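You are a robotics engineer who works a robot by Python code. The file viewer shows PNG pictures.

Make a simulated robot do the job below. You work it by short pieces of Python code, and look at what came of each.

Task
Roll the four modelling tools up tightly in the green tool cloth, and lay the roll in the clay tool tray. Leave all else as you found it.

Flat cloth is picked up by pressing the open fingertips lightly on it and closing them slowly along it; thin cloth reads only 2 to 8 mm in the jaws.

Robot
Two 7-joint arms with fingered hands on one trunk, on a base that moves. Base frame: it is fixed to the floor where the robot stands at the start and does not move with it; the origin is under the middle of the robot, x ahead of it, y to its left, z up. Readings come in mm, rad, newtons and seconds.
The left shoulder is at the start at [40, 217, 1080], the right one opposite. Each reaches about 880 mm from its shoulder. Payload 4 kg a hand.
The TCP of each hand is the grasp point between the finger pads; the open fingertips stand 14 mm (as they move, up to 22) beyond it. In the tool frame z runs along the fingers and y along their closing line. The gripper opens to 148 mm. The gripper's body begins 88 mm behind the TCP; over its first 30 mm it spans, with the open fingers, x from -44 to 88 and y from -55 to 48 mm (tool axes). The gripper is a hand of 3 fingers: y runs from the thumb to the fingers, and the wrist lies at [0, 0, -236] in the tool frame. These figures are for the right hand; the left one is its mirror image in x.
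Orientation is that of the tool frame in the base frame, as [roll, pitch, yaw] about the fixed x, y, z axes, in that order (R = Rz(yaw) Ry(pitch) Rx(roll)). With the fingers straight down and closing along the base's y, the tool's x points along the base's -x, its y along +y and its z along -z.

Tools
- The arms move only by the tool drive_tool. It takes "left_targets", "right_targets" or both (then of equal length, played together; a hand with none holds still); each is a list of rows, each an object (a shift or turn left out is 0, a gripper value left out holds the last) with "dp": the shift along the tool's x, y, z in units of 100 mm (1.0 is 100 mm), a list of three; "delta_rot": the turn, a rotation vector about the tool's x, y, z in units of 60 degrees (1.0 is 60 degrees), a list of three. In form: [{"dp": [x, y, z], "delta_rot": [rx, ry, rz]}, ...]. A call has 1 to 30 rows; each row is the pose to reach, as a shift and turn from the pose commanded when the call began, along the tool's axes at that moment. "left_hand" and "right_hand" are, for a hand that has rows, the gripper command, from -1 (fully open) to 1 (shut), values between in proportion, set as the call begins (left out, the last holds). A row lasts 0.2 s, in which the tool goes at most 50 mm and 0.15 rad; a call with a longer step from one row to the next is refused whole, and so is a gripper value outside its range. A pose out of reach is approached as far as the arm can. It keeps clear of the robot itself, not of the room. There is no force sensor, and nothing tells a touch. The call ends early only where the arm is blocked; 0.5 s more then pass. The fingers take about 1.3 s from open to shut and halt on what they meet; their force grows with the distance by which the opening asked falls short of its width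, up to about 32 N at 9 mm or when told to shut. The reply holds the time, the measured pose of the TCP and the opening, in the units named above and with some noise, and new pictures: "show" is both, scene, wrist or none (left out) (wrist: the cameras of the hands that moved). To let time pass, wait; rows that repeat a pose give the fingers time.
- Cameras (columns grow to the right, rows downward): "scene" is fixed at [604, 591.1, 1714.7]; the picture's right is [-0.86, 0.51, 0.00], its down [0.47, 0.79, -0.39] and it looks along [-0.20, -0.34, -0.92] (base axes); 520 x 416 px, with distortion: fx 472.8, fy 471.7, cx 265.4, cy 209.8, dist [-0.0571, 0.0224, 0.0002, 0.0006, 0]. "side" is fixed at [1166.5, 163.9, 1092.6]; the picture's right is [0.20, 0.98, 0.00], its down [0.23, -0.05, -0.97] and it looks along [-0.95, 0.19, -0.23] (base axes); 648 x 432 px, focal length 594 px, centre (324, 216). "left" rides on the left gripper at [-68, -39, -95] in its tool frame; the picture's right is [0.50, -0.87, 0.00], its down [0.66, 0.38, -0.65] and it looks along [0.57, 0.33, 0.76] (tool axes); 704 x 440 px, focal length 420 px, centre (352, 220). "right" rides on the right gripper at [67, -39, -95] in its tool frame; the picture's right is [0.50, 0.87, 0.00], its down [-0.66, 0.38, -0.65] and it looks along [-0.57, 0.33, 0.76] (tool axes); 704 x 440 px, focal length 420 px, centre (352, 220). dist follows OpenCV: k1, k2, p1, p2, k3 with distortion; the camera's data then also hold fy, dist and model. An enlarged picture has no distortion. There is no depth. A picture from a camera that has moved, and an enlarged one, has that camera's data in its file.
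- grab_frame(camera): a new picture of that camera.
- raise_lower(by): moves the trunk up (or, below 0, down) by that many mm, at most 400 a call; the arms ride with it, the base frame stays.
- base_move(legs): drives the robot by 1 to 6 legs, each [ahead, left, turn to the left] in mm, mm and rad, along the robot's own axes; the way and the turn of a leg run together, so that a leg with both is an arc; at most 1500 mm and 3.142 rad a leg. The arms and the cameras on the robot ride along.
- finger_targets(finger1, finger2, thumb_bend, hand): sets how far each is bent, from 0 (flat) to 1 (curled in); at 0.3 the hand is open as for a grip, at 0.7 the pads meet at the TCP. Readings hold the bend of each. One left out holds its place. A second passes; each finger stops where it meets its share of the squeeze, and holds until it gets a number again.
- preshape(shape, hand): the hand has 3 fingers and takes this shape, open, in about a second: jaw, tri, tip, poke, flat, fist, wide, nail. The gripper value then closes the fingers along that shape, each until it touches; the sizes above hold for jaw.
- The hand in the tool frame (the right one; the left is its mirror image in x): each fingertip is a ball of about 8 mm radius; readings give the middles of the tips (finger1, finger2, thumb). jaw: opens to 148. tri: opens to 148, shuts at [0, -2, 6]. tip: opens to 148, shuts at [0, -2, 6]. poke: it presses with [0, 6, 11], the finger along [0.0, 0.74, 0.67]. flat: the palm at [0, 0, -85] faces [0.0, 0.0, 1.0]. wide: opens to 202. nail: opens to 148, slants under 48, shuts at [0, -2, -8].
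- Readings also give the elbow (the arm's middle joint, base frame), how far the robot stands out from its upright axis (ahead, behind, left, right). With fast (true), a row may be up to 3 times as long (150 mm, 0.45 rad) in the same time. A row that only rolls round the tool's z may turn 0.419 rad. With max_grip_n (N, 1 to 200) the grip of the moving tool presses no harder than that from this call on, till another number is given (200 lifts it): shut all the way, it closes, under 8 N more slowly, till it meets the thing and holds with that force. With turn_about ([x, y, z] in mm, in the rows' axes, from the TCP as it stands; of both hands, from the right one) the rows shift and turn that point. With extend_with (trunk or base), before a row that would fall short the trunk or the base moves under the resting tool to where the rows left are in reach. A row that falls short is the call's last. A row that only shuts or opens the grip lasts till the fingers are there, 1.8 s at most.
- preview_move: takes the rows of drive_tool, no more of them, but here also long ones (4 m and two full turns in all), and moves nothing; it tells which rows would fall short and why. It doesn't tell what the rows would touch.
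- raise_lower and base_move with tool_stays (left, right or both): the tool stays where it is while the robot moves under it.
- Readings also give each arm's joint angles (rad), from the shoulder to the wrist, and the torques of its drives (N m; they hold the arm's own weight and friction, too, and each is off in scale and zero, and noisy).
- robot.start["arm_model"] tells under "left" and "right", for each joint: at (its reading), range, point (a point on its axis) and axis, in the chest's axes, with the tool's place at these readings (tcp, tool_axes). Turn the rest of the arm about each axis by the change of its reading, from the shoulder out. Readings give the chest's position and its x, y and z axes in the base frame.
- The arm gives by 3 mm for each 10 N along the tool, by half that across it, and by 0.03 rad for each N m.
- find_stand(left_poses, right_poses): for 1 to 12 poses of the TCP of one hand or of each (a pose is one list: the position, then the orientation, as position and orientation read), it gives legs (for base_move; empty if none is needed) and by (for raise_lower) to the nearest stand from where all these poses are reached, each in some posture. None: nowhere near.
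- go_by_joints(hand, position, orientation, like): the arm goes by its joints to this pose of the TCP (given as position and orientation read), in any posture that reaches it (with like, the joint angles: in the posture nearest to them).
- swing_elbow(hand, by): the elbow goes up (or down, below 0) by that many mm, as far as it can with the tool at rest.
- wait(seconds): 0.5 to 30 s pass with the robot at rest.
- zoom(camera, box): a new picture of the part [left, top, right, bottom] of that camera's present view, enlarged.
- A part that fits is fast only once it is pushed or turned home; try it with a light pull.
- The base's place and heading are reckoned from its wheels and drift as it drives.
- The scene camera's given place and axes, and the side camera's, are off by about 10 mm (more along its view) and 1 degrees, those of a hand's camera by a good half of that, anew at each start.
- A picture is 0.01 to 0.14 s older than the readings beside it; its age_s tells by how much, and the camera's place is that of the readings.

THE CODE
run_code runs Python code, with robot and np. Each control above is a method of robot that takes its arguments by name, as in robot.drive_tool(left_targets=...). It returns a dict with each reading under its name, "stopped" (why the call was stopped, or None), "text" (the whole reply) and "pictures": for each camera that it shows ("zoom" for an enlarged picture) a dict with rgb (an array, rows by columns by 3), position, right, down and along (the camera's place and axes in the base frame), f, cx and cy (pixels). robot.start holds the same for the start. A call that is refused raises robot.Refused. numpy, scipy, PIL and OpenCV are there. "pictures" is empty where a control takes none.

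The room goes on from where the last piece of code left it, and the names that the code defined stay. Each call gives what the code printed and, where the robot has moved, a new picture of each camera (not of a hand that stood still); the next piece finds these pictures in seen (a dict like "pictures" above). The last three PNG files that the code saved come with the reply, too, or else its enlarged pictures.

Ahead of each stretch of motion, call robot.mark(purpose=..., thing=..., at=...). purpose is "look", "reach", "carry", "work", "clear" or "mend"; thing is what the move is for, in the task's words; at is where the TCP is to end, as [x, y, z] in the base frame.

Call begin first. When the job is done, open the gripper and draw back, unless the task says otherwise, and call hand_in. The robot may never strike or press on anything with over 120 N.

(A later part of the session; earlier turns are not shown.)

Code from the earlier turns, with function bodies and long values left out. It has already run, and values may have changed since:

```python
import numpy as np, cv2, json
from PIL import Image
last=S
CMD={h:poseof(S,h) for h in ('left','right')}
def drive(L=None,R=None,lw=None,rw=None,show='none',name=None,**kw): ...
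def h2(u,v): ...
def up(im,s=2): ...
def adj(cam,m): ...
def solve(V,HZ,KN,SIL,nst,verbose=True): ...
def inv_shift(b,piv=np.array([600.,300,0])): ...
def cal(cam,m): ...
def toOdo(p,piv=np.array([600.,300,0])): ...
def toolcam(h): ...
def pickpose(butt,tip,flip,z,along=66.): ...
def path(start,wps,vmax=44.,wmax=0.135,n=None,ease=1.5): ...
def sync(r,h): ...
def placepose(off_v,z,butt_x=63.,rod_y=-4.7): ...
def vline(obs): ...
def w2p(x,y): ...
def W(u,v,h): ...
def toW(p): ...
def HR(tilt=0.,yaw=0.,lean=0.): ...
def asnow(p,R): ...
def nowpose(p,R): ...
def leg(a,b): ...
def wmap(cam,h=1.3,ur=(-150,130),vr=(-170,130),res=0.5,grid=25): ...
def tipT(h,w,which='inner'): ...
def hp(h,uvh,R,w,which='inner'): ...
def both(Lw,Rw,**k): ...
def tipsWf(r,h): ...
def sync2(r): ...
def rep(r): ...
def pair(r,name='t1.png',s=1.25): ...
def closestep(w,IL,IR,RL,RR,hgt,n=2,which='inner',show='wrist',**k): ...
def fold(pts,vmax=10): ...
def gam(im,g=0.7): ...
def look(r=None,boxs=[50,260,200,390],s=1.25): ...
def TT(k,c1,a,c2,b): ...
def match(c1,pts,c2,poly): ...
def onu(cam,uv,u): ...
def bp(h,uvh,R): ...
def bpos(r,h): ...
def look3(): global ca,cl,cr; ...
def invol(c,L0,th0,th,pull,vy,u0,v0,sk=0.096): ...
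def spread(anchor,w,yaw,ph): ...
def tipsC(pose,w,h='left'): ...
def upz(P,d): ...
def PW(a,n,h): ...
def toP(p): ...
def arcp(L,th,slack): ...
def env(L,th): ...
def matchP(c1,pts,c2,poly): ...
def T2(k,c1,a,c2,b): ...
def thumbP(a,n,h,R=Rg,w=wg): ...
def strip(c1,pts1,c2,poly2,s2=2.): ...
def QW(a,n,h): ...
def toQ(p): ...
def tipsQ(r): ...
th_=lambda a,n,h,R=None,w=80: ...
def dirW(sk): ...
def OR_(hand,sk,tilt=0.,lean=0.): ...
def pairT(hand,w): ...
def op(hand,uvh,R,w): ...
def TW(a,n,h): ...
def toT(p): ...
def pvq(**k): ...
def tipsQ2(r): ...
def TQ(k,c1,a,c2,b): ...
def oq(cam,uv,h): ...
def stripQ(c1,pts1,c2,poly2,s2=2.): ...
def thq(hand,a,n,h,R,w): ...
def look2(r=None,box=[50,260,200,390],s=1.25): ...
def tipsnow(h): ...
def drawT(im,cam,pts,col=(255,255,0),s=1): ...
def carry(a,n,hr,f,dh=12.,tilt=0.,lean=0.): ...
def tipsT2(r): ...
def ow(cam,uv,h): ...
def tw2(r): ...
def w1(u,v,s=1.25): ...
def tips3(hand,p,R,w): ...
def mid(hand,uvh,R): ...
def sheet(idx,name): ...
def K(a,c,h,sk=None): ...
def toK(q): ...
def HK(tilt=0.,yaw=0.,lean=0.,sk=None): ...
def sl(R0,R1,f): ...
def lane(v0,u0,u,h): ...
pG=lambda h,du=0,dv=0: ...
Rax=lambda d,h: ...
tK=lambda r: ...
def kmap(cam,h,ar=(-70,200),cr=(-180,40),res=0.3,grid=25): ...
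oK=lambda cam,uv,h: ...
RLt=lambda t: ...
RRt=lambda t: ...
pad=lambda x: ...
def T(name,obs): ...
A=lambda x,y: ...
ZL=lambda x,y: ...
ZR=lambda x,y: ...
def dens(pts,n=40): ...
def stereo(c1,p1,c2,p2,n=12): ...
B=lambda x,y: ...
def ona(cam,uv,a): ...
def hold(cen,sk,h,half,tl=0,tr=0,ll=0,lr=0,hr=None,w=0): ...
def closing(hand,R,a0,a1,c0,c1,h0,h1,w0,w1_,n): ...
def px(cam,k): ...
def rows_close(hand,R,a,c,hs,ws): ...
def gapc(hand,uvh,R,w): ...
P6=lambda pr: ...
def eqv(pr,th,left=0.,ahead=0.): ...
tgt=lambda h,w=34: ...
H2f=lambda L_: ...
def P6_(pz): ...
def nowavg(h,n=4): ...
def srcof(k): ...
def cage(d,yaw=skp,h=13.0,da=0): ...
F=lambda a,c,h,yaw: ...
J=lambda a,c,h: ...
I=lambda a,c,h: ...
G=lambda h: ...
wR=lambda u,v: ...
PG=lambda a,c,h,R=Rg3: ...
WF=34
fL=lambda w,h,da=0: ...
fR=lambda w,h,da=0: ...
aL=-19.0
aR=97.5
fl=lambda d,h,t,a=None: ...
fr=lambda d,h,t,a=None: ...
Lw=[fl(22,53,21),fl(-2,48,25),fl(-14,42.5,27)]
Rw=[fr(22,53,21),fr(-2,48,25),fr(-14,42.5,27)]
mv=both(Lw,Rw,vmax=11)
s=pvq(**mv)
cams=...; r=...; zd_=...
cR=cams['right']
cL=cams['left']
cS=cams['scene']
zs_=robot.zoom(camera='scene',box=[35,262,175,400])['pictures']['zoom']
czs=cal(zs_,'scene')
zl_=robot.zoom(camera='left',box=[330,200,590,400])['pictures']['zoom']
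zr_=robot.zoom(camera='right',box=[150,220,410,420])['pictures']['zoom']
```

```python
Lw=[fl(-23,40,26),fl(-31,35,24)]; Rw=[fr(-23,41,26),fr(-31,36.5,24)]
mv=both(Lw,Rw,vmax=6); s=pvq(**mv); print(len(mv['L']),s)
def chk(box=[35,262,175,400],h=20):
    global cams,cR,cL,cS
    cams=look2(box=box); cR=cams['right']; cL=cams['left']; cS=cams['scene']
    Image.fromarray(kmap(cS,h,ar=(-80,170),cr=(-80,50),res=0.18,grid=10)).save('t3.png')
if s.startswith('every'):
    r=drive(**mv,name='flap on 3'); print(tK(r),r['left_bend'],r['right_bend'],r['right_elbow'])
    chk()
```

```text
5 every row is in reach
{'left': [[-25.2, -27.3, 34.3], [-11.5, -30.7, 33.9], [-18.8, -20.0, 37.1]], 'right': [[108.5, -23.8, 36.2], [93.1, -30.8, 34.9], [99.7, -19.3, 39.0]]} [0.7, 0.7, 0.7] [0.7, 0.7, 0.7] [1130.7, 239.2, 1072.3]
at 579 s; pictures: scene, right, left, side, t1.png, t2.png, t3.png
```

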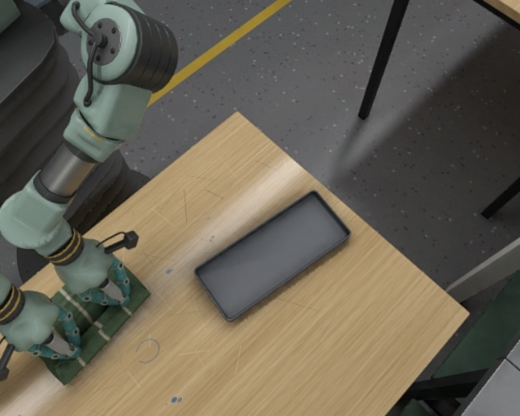

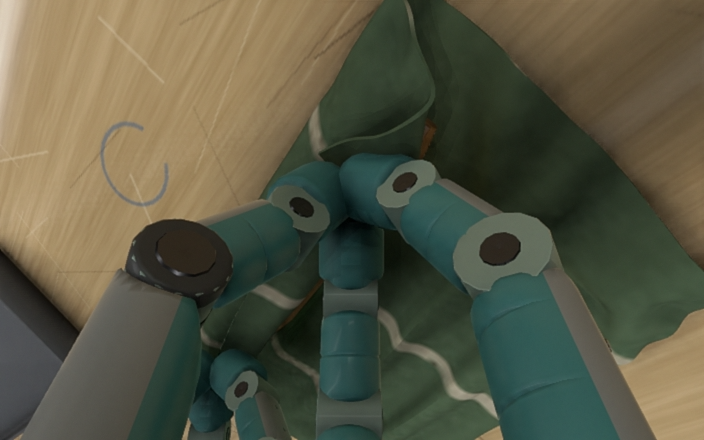

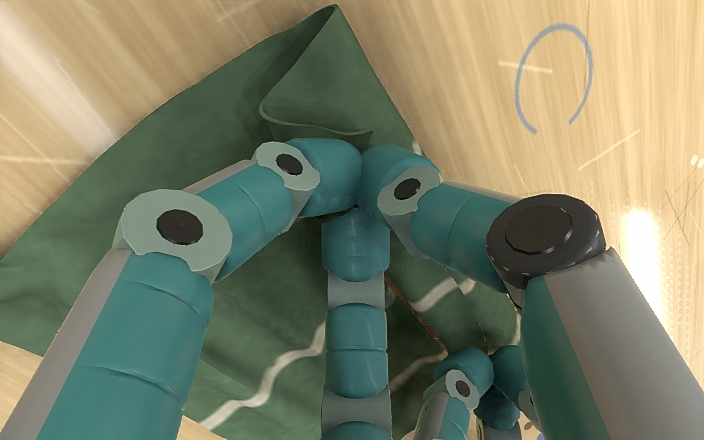

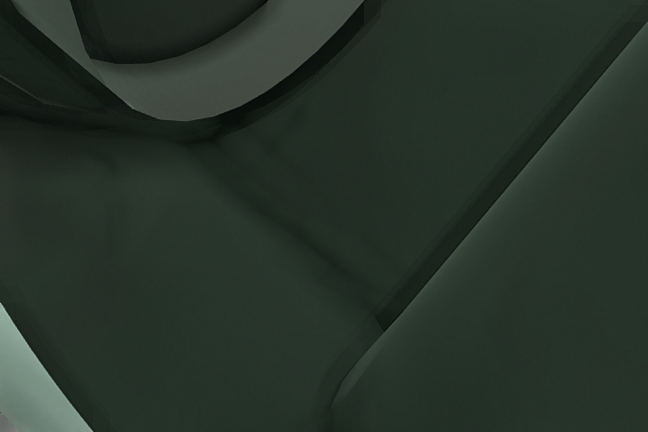

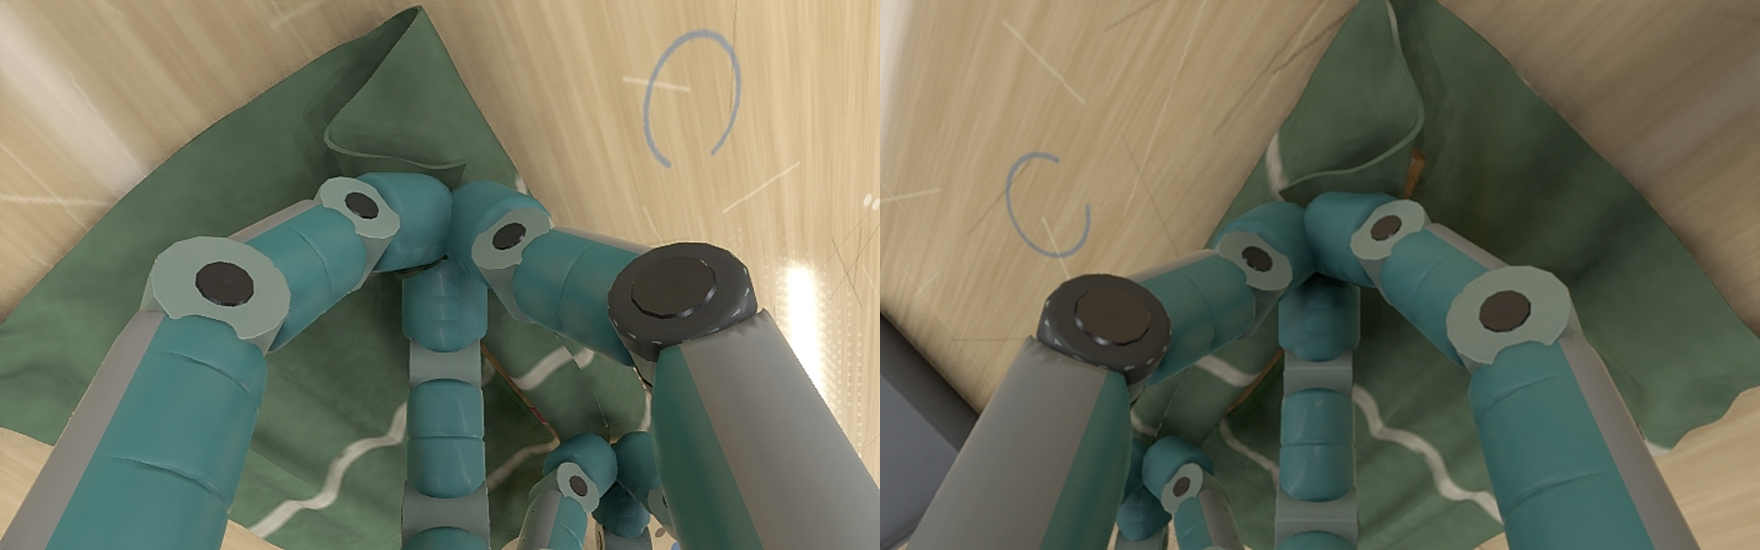

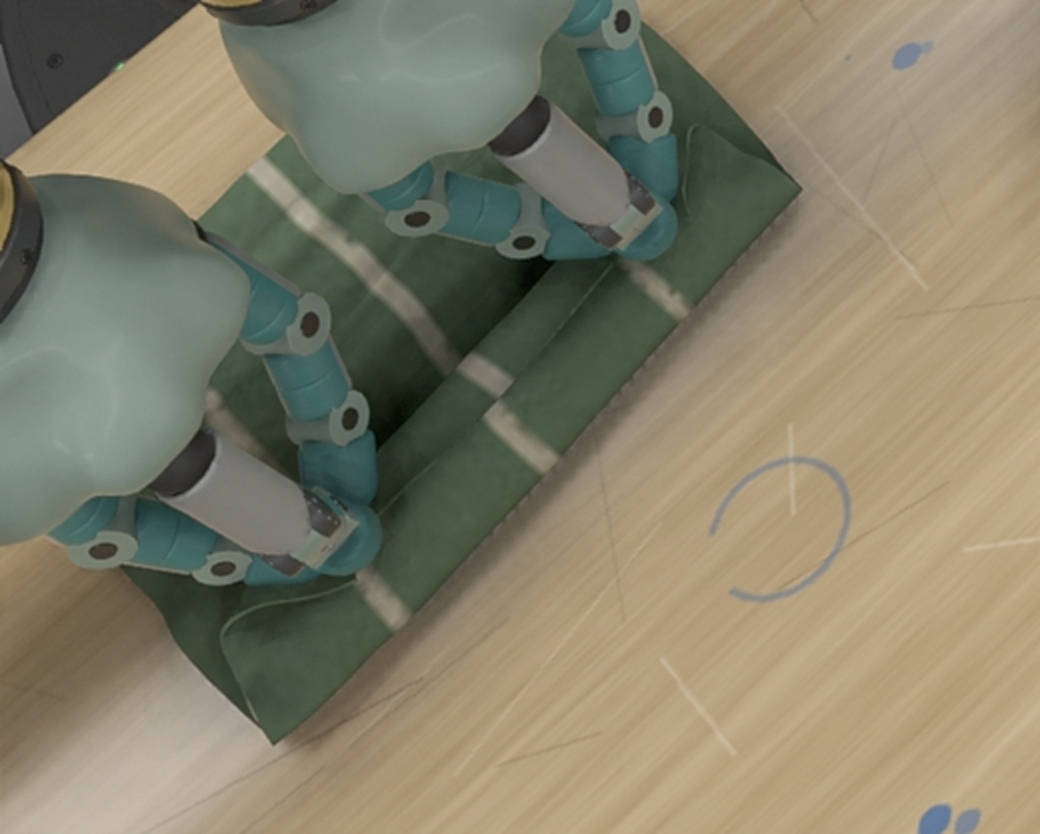

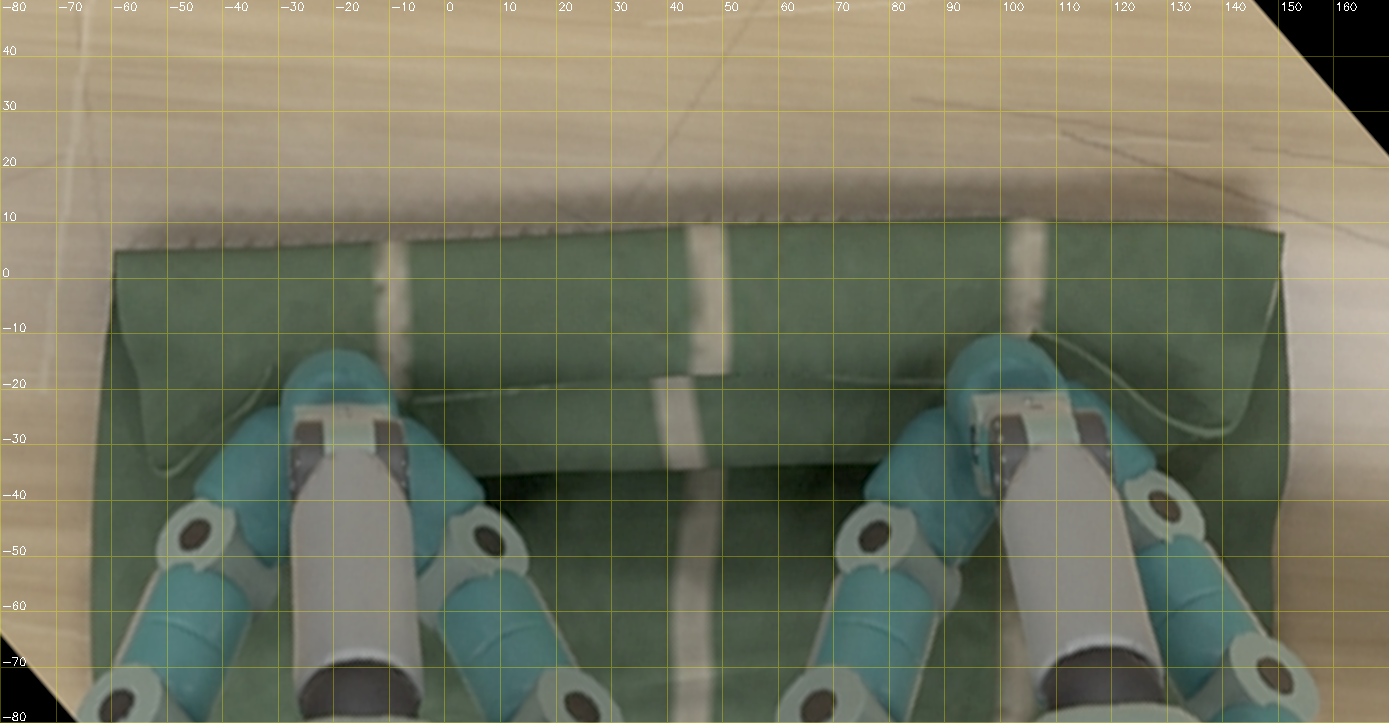

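```python
zl_=robot.zoom(camera='left',box=[340,230,560,390])['pictures']['zoom']; czl=cal(zl_,'left'); Image.fromarray(up(gam(zl_['rgb'],.55),2)).save('t1.png')
zr_=robot.zoom(camera='right',box=[160,230,380,390])['pictures']['zoom']; czr=cal(zr_,'right'); Image.fromarray(up(gam(zr_['rgb'],.5),2)).save('t2.png')
zr2_=robot.zoom(camera='right',box=[280,0,540,200])['pictures']['zoom']; czr2=cal(zr2_,'right'); Image.fromarray(up(gam(zr2_['rgb'],.5),2)).save('t3.png')
```

```text
at 579 s; pictures: t1.png, t2.png, t3.png
```

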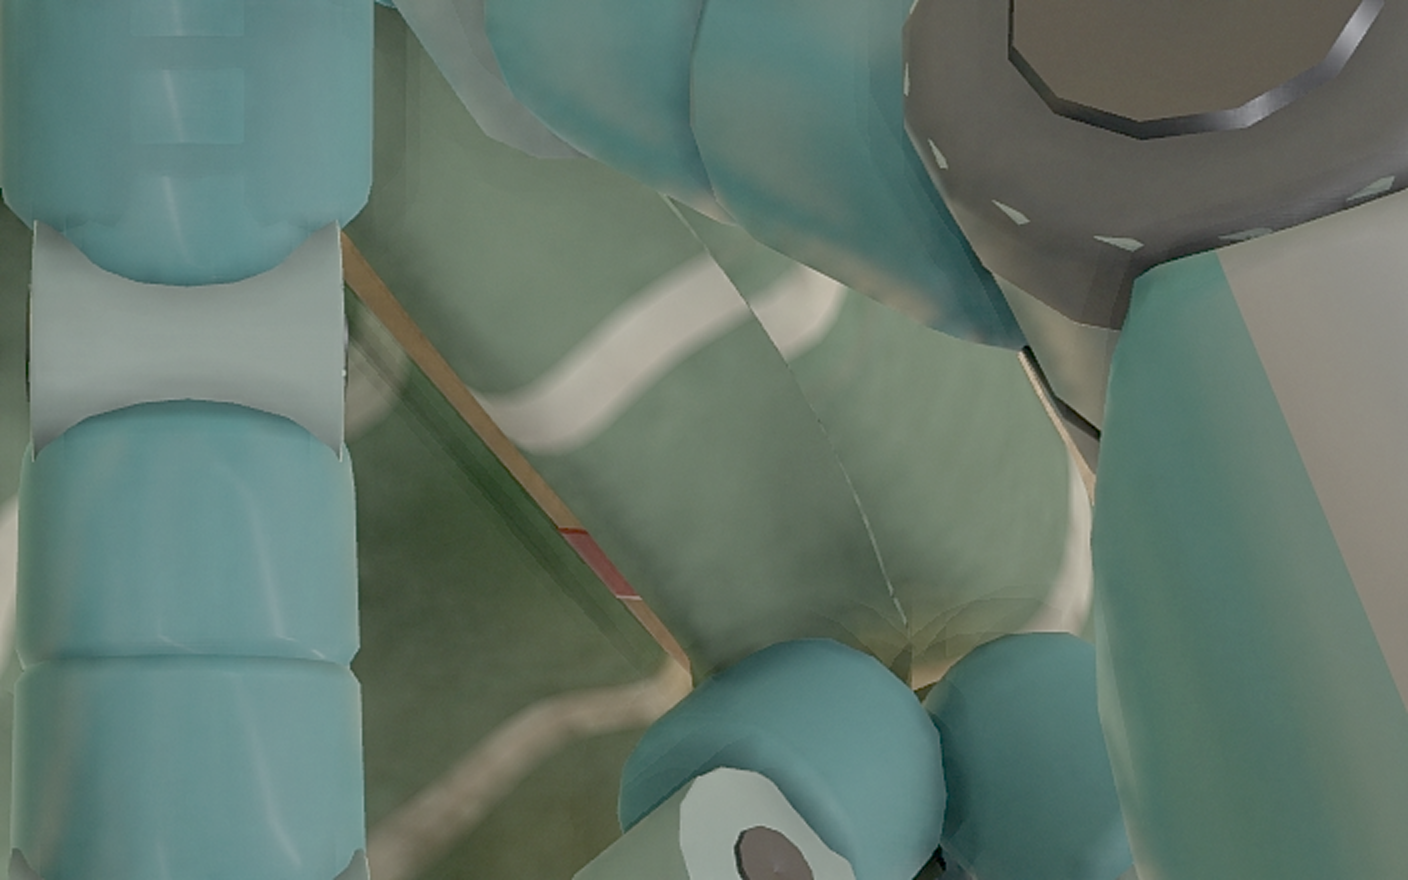

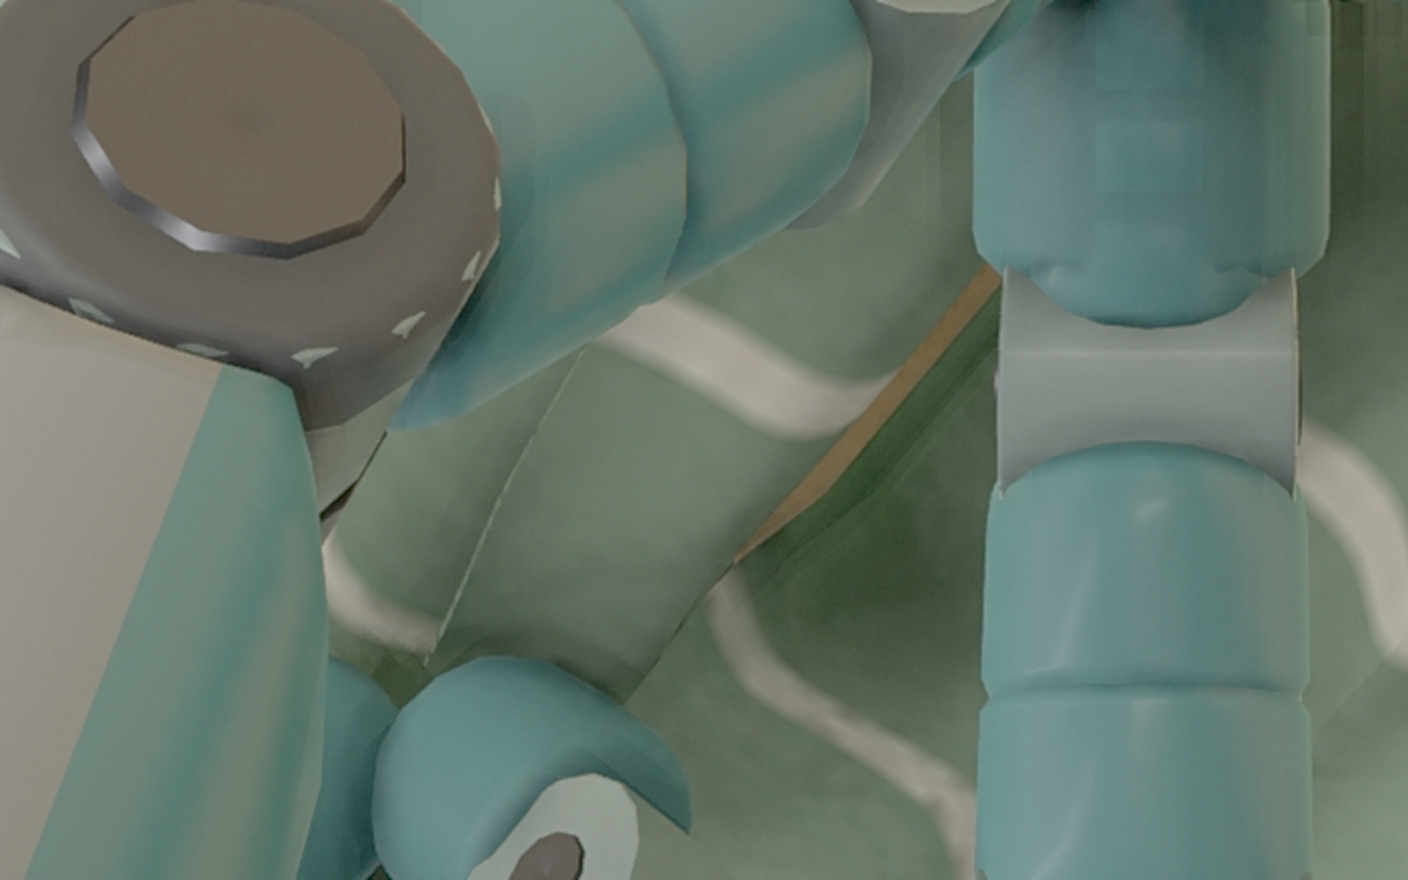

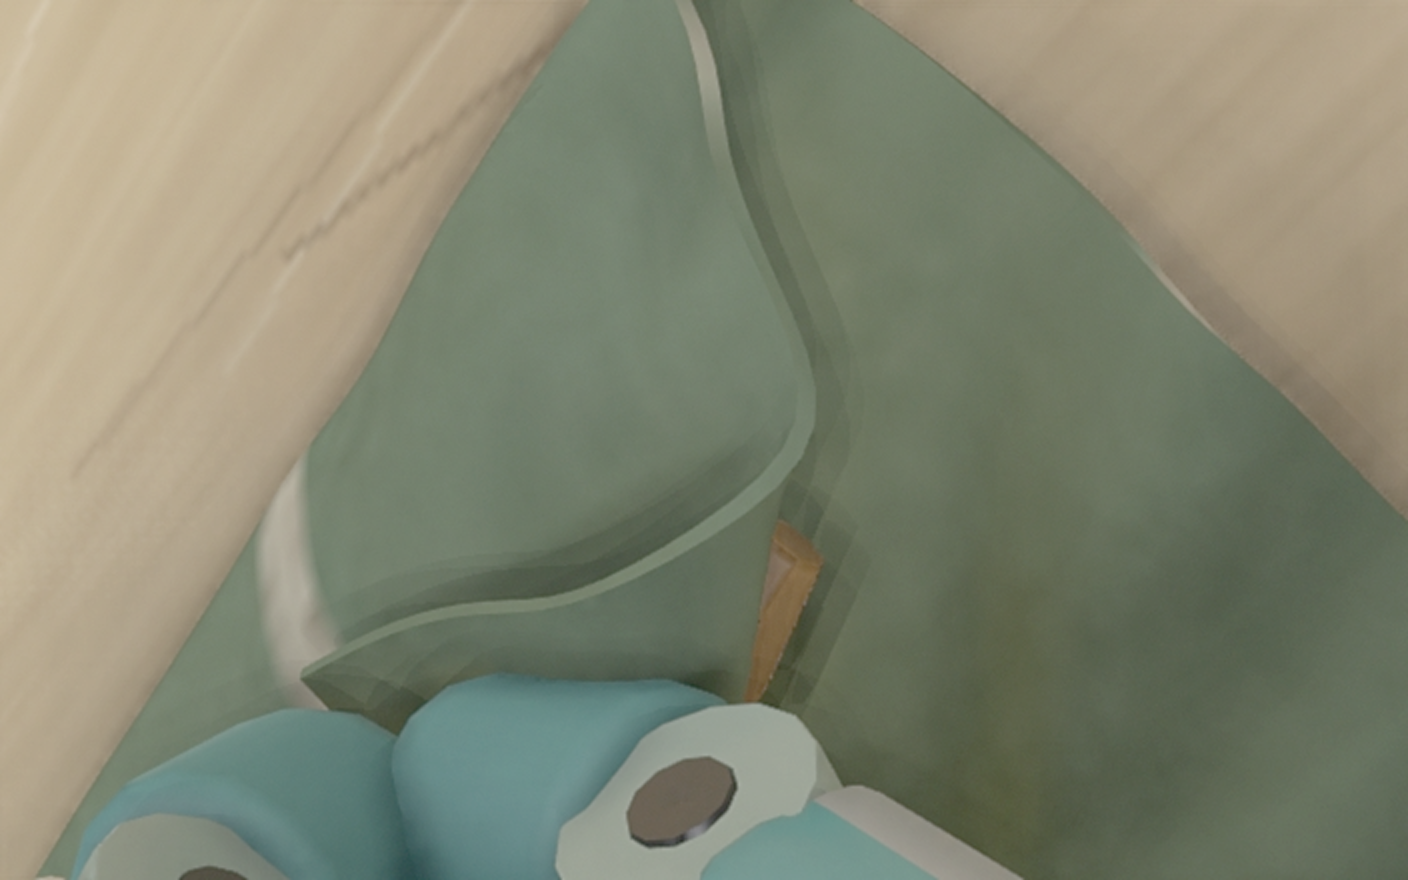

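```python
print('lip'); stereo(czl,H2f([(728,276),(630,350),(550,425),(490,410)]),czr,H2f([(600,318),(700,350),(800,410),(880,392)]),6)
print('lower layer mid'); stereo(czl,H2f([(770,330),(810,310),(835,285)]),cS,H2f([(488,408),(520,440),(548,465)]),4)
print('s1'); stereo(czr,H2f([(440,640),(370,615),(335,580),(328,545)]),cS,H2f([(620,262),(650,285),(688,312)]),5)
print('s3'); stereo(czl,H2f([(1060,620),(1080,560),(1082,480)]),cS,H2f([(362,575),(385,600),(405,622)]),4)
stereo(czr2,H2f([(310,670),(285,580),(280,520),(295,465)]),cS,H2f([(362,575),(385,600),(405,622)]),5)
print('red butt',[oK(czr2,h2(797,540),h_) for h_ in (8.5,12)],'red band bottom',[oK(czl,h2(590,565),h_) for h_ in (5,8)])
```

```text
lip
   [ 38.8 -14.7  31.1] 0.0
   [ 39.9 -18.6  30. ] 0.0
   [ 40.9 -22.5  29.2] 0.0
   [ 41.6 -26.5  29. ] 0.0
   [ 42.8 -30.4  28.3] 0.0
   [ 42.8 -33.   24.1] 0.0
lower layer mid
   [ 47.1 -14.   30. ] 0.0
   [ 47.  -12.2  30.5] 0.0
   [ 47.  -10.5  30.8] 0.0
   [47.  -8.5 30.4] 0.0
s1
   [ -7.8 -19.   26.9] 0.9
   [ -7.7 -16.7  28.7] 0.0
   [ -8.1 -13.6  29.5] 0.0
   [ -8.4 -10.3  28.9] 0.0
   [-8.7 -7.5 26.6] 0.0
s3
   [102.9  -5.5  27. ] 0.0
   [103.4  -1.8  24.3] 0.0
   [104.1   1.7  20.8] 0.0
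   [104.9   5.   16.7] 0.0
   [102.8  -6.1  27.5] 0.0
   [103.4  -2.6  24.2] 0.0
   [104.1   1.   20.5] 0.0
   [105.    4.4  15.9] 0.0
   [106.2   7.1   9.7] 0.0
red butt [[126.9, -26.9, 8.5], [127.9, -26.9, 12.0]] red band bottom [[87.8, -34.4, 5.0], [83.9, -34.3, 8.0]]
at 579 s; pictures: none, as the robot has not moved
```

```python
w=14
TL=lambda c,h,t: hp('left',K(-18.5,c,h),HK(t,0.5,0),w,'thumb'); TR=lambda c,h,t: hp('right',K(99.5,c,h),HK(t,2,0),w,'thumb')
RnL=HK(8,6,0); RnR=HK(8,2,0)
Lw=[TL(-21.5,36.5,21)+(7.,),TL(-29,30,15)+(7.,),TL(-40,24,8)+(8.,),TL(-51,23,3)+(9.,),TL(-66,36,2)+(16.,)]
Rw=[TR(-21,39,21)+(7.,),TR(-29,33,15)+(7.,),TR(-39,28,8)+(8.,),TR(-51,24,3)+(9.,),TR(-66,37,2)+(16.,)]
m1=both(Lw,Rw,vmax=30.,ease=1.0)
sv=dict(CMD); CMD['left']=m1['L'][-1]; CMD['right']=m1['R'][-1]
m2=both([hp('left',K(-3,-130,36),RnL,34,'inner')],[hp('right',K(100,-126,36),RnR,34,'inner')],vmax=22.,ease=1.0); CMD.update(sv)
s=pvq(L=m1['L']+m2['L'],R=m1['R']+m2['R']); print(s,len(m1['L']),len(m2['L']))
if s.startswith('every'):
    robot.mark(purpose='work',thing='green tool cloth: smooth the inner flap down',at=[float(x) for x in Rw[3][0]])
    r=drive(**m1,lw=w,rw=w,max_grip_n=200,name='flap release 3'); print(tK(r))
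    robot.mark(purpose='reach',thing='near hem of the green tool cloth',at=[float(x) for x in m2['R'][-1][0]])
    r=drive(**m2,lw=34,rw=34,name='over near hem 3'); print(tK(r),r['right_elbow'])
    chk(h=14)
```

```text
every row is in reach 8 3
{'left': [[-31.8, -90.9, 35.2], [-5.2, -90.4, 34.2], [-18.3, -67.1, 36.0]], 'right': [[114.4, -88.2, 34.9], [87.6, -90.6, 35.2], [99.4, -67.4, 35.2]]}
{'left': [[-47.0, -135.0, 34.8], [-2.0, -130.2, 36.1], [-28.4, -94.8, 40.1]], 'right': [[143.9, -123.6, 35.2], [100.9, -124.3, 35.8], [120.8, -87.7, 41.1]]} [1165.1, 240.3, 1099.5]
at 583 s; pictures: scene, right, left, side, t1.png, t2.png, t3.png
```

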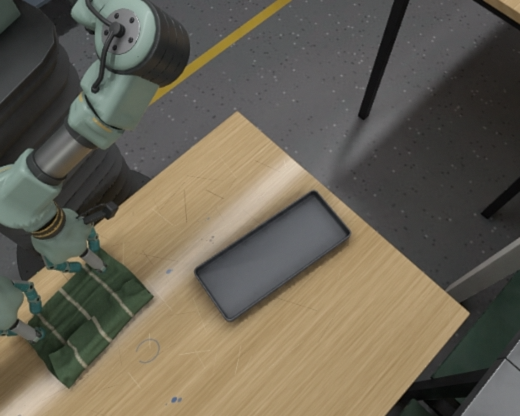

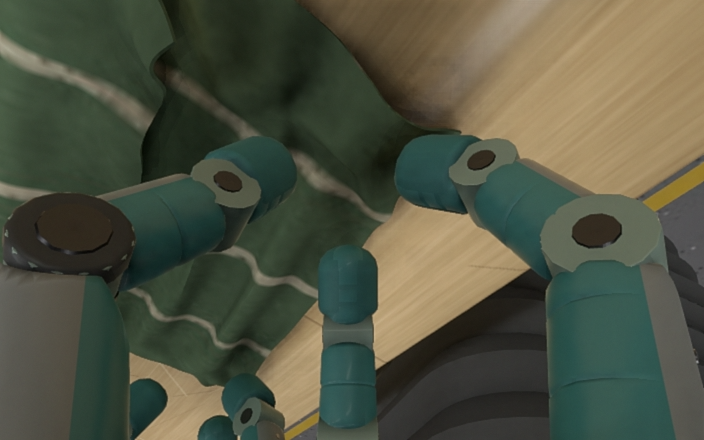

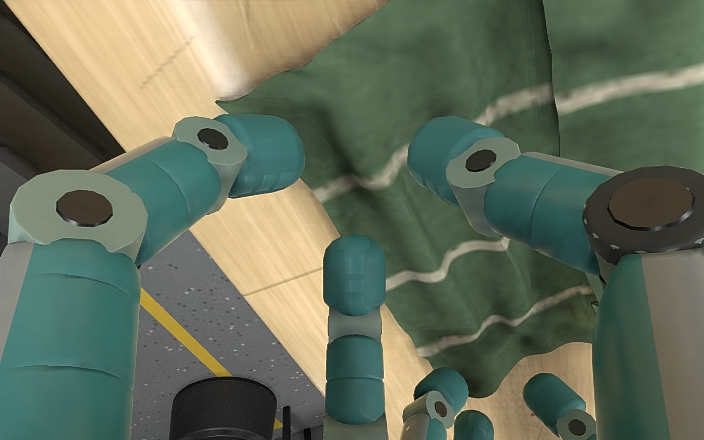

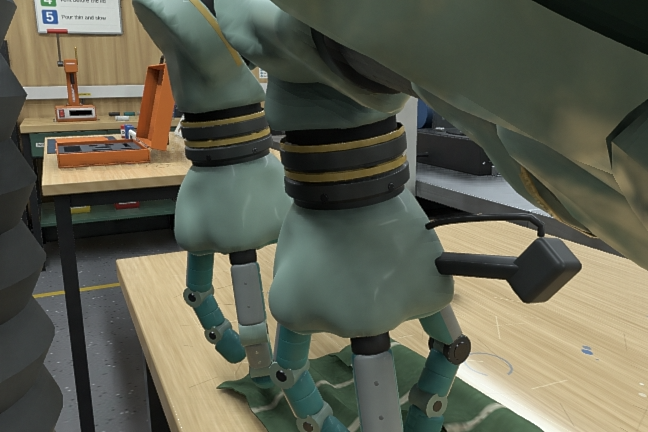

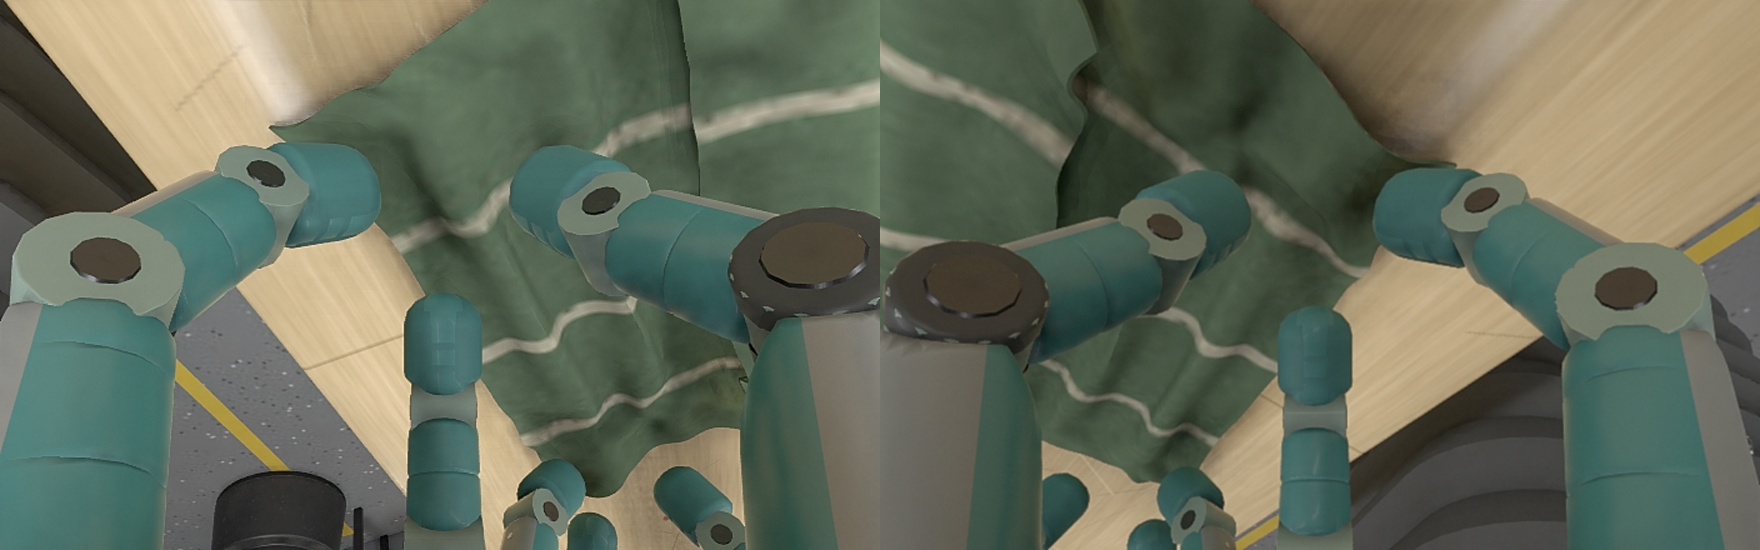

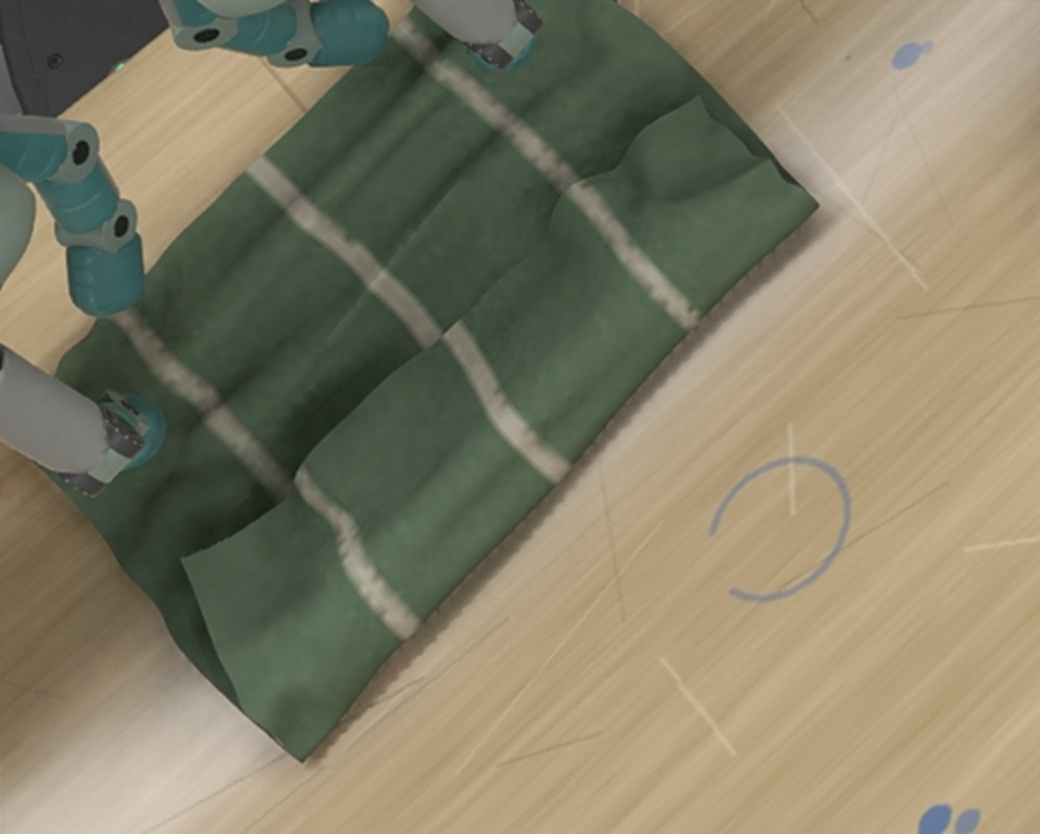

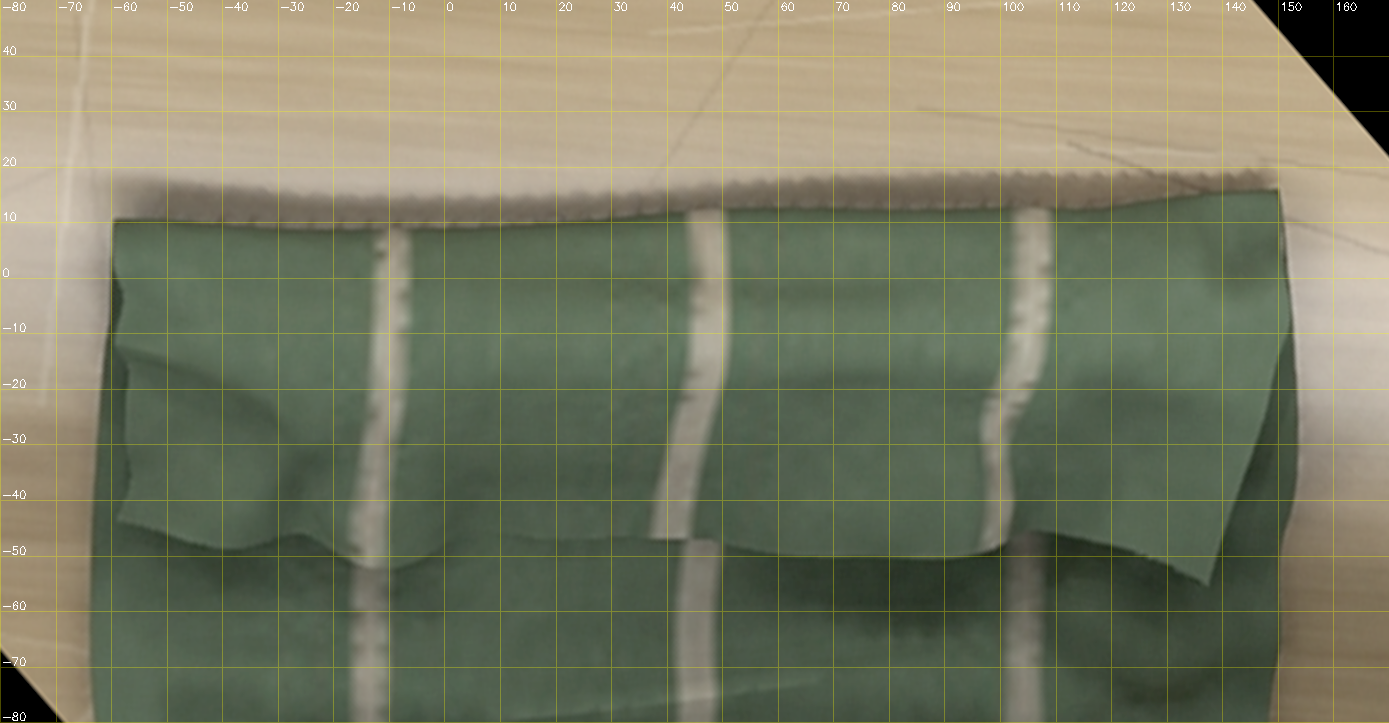

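```python
print('s1'); stereo(cL,[w1(*q) for q in [(696,128),(750,113),(810,102),(878,97)]],cS,H2f([(575,188),(620,245),(660,285),(692,322)]),6)
print('s3'); stereo(cR,[wR(*q) for q in [(1062,150),(1020,115),(970,95),(920,72),(882,50)]],cS,H2f([(302,477),(340,525),(360,570),(412,632)]),7)
print('near s1'); stereo(cL,[w1(*q) for q in [(398,243),(440,225),(470,228),(505,190)]],cS,H2f([(395,25),(440,70),(500,120)]),5)
print('near s2'); stereo(cL,[w1(*q) for q in [(486,356),(520,343),(548,345),(570,312),(630,303)]],cR,[wR(*q) for q in [(1280,368),(1250,350),(1210,348),(1190,320),(1165,312)]],8)
print('near s3'); stereo(cR,[wR(*q) for q in [(1368,272),(1320,250),(1270,215),(1250,195)]],cS,H2f([(120,315),(170,365),(215,410),(280,490)]),5)
Image.fromarray(np.hstack([kmap(cL,3,(-80,50),(-170,-50),.2,10),kmap(cR,3,(40,170),(-170,-50),.2,10)])).save('t1.png')
zs_=robot.zoom(camera='scene',box=[5,225,145,360])['pictures']['zoom']; czs=cal(zs_,'scene')
Image.fromarray(kmap(czs,3,ar=(-80,170),cr=(-170,-50),res=0.2,grid=10)).save('t2.png')
zd_=robot.zoom(camera='side',box=[380,320,570,432])['pictures']['zoom']; czd=cal(zd_,'side')
Image.fromarray(up(gam(zd_['rgb'],.7),2)).save('t3.png')
```

```text
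s1
   [-12.8 -51.3  13.1] 0.6
   [-12.8 -44.   16.4] 0.0
   [-12.  -36.2  18.4] 0.0
   [-11.5 -29.2  21.3] 0.0
   [-11.2 -23.5  25.6] 0.0
   [-11.2 -18.7  30.3] 0.0
s3
   [ 98.  -44.   18.3] 0.0
   [ 98.9 -35.7  16.9] 0.0
   [ 99.5 -28.1  17.2] 0.0
   [100.1 -21.5  20.1] 0.0
   [101.2 -15.5  22.8] 0.0
   [102.3  -9.9  25.2] 0.0
   [102.8  -3.6  25.9] 0.0
near s1
   [ -10.3 -139.1    0.6] 0.0
   [ -10.2 -129.1    0.9] 0.0
   [ -10.3 -119.6    6.3] 0.0
   [ -10.5 -111.2    5.6] 0.0
   [ -10.9 -102.7   -0.5] 0.0
near s2
   [  48.7 -133.     3.2] 0.0
   [  49.2 -124.3    3. ] 0.0
   [  48.4 -116.     6.1] 0.0
   [  47.2 -108.6    9.1] 0.0
   [  46.6 -101.6    3.4] 0.1
   [ 46.7 -94.1   2.1] 0.0
   [ 47.3 -87.6   4.2] 1.3
   [ 48.3 -83.8   5.9] 5.1
near s3
   [ 106.  -134.     2.9] 2.7
   [ 105.5 -124.4    6. ] 0.0
   [ 105.2 -113.2    6. ] 0.1
   [ 105.3 -102.6    4.6] 0.0
   [105.6 -92.4   0.9] 0.0
at 583 s; pictures: t1.png, t2.png, t3.png
```

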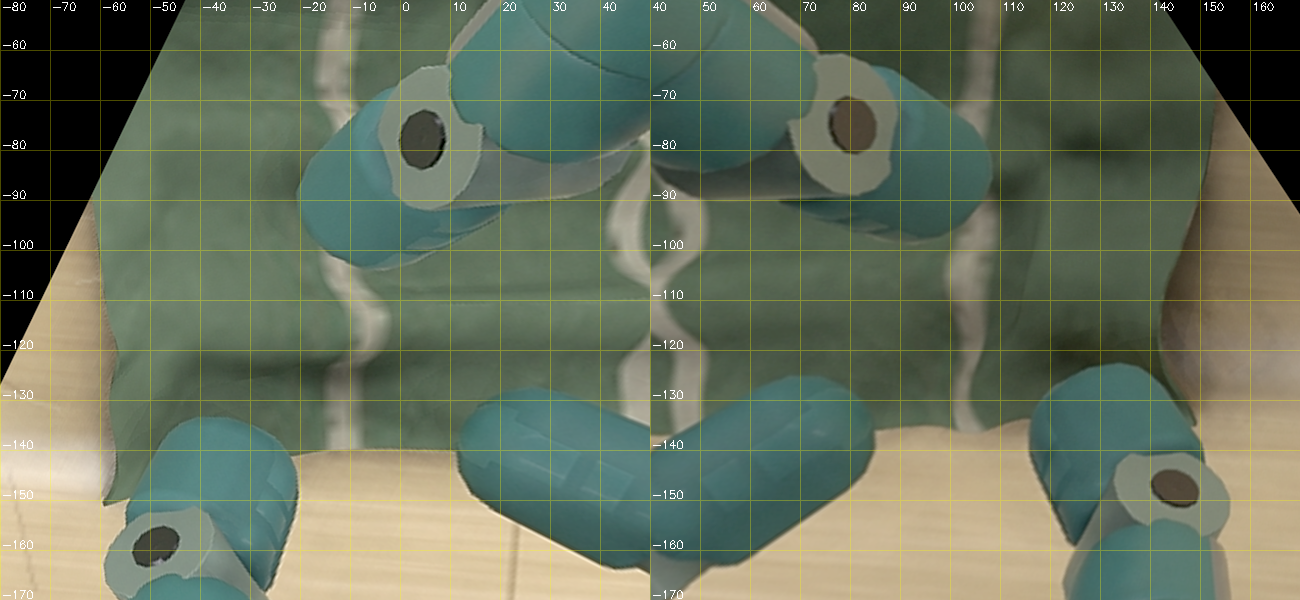

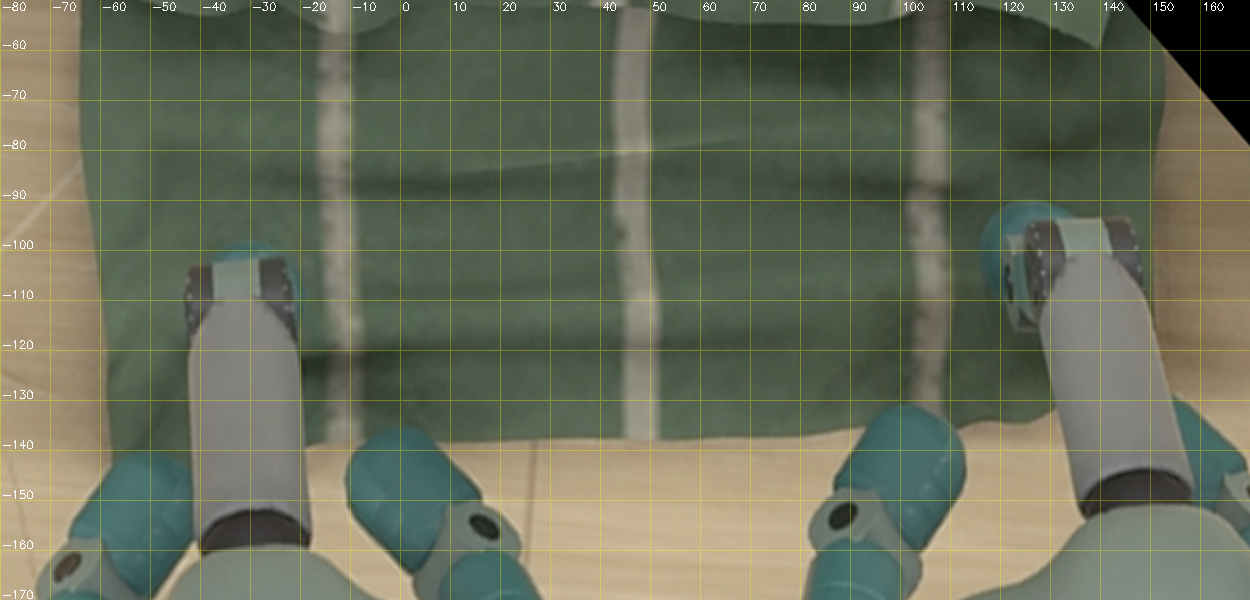

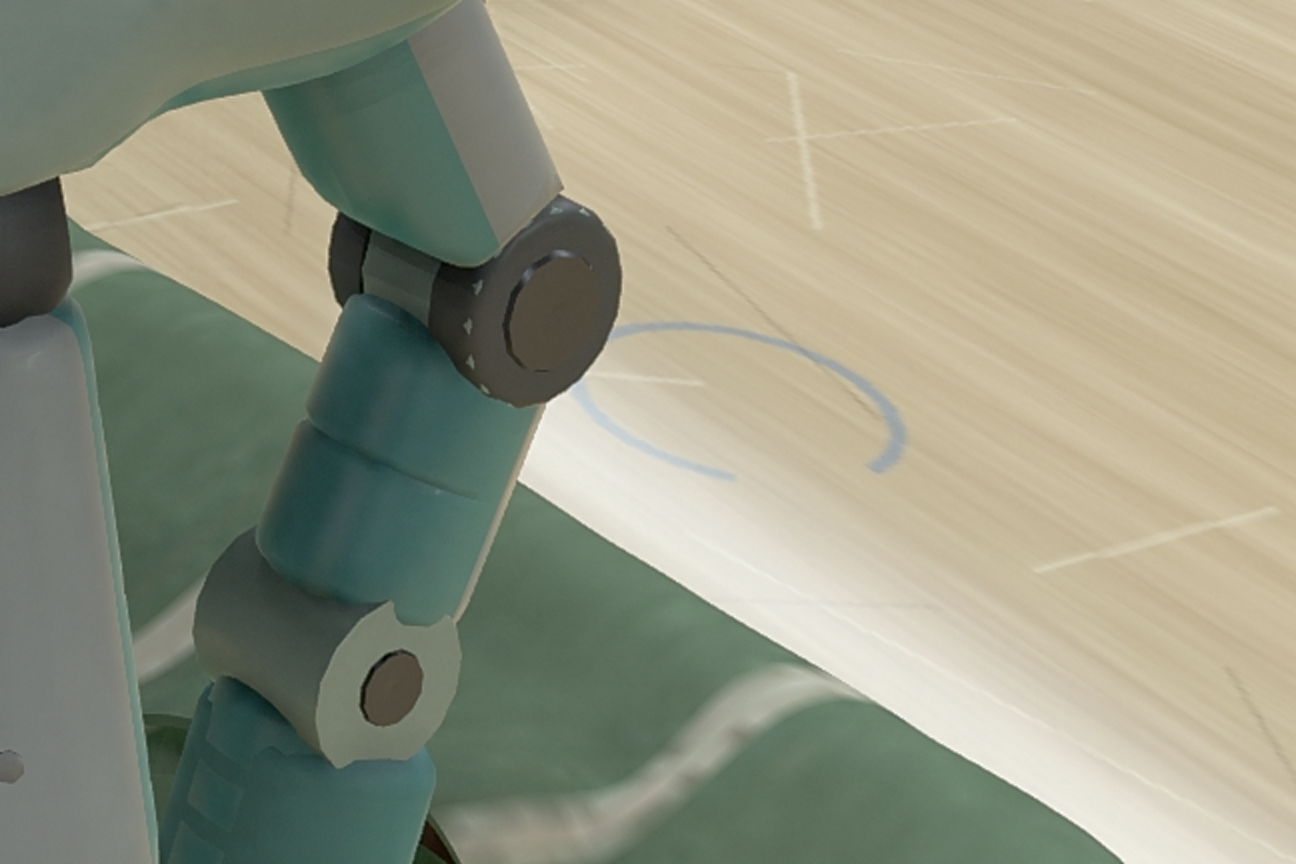

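```python
RFl=HK(10,11,0); RFr=HK(10,2,0)
ILk=(-4,-130.5); IRk=(96,-126.5)
fL=lambda w,h,da=0: hp('left',K(ILk[0]+da,ILk[1],h),RFl,w,'inner'); fR=lambda w,h,da=0: hp('right',K(IRk[0]+da,IRk[1],h),RFr,w,'inner')
m=both([fL(WF,22)+(10,),fL(WF,8.5)+(6,)],[fR(WF,22)+(10,),fR(WF,8.6)+(6,)])
ws=(26,17,9,3,0,0,0)
m2=dict(L=[fL(w,7.9,-1.5*(1-w/34)) for w in ws],R=[fR(w,8.0,1.5*(1-w/34)) for w in ws])
s=pvq(L=m['L']+m2['L'],R=m['R']+m2['R']); print(s,len(m['L']))
if s.startswith('every'):
    r=drive(**m,name='press near hem 3'); print(tK(r))
    cams=look2(box=[5,225,145,360])
```

```text
every row is in reach 6
{'left': [[-46.9, -140.6, 10.4], [-3.3, -133.4, 10.6], [-32.5, -100.4, 15.6]], 'right': [[139.6, -125.1, 10.3], [97.0, -127.0, 11.0], [116.3, -89.4, 16.2]]}
at 584 s; pictures: scene, right, left, side, t1.png, t2.png
```

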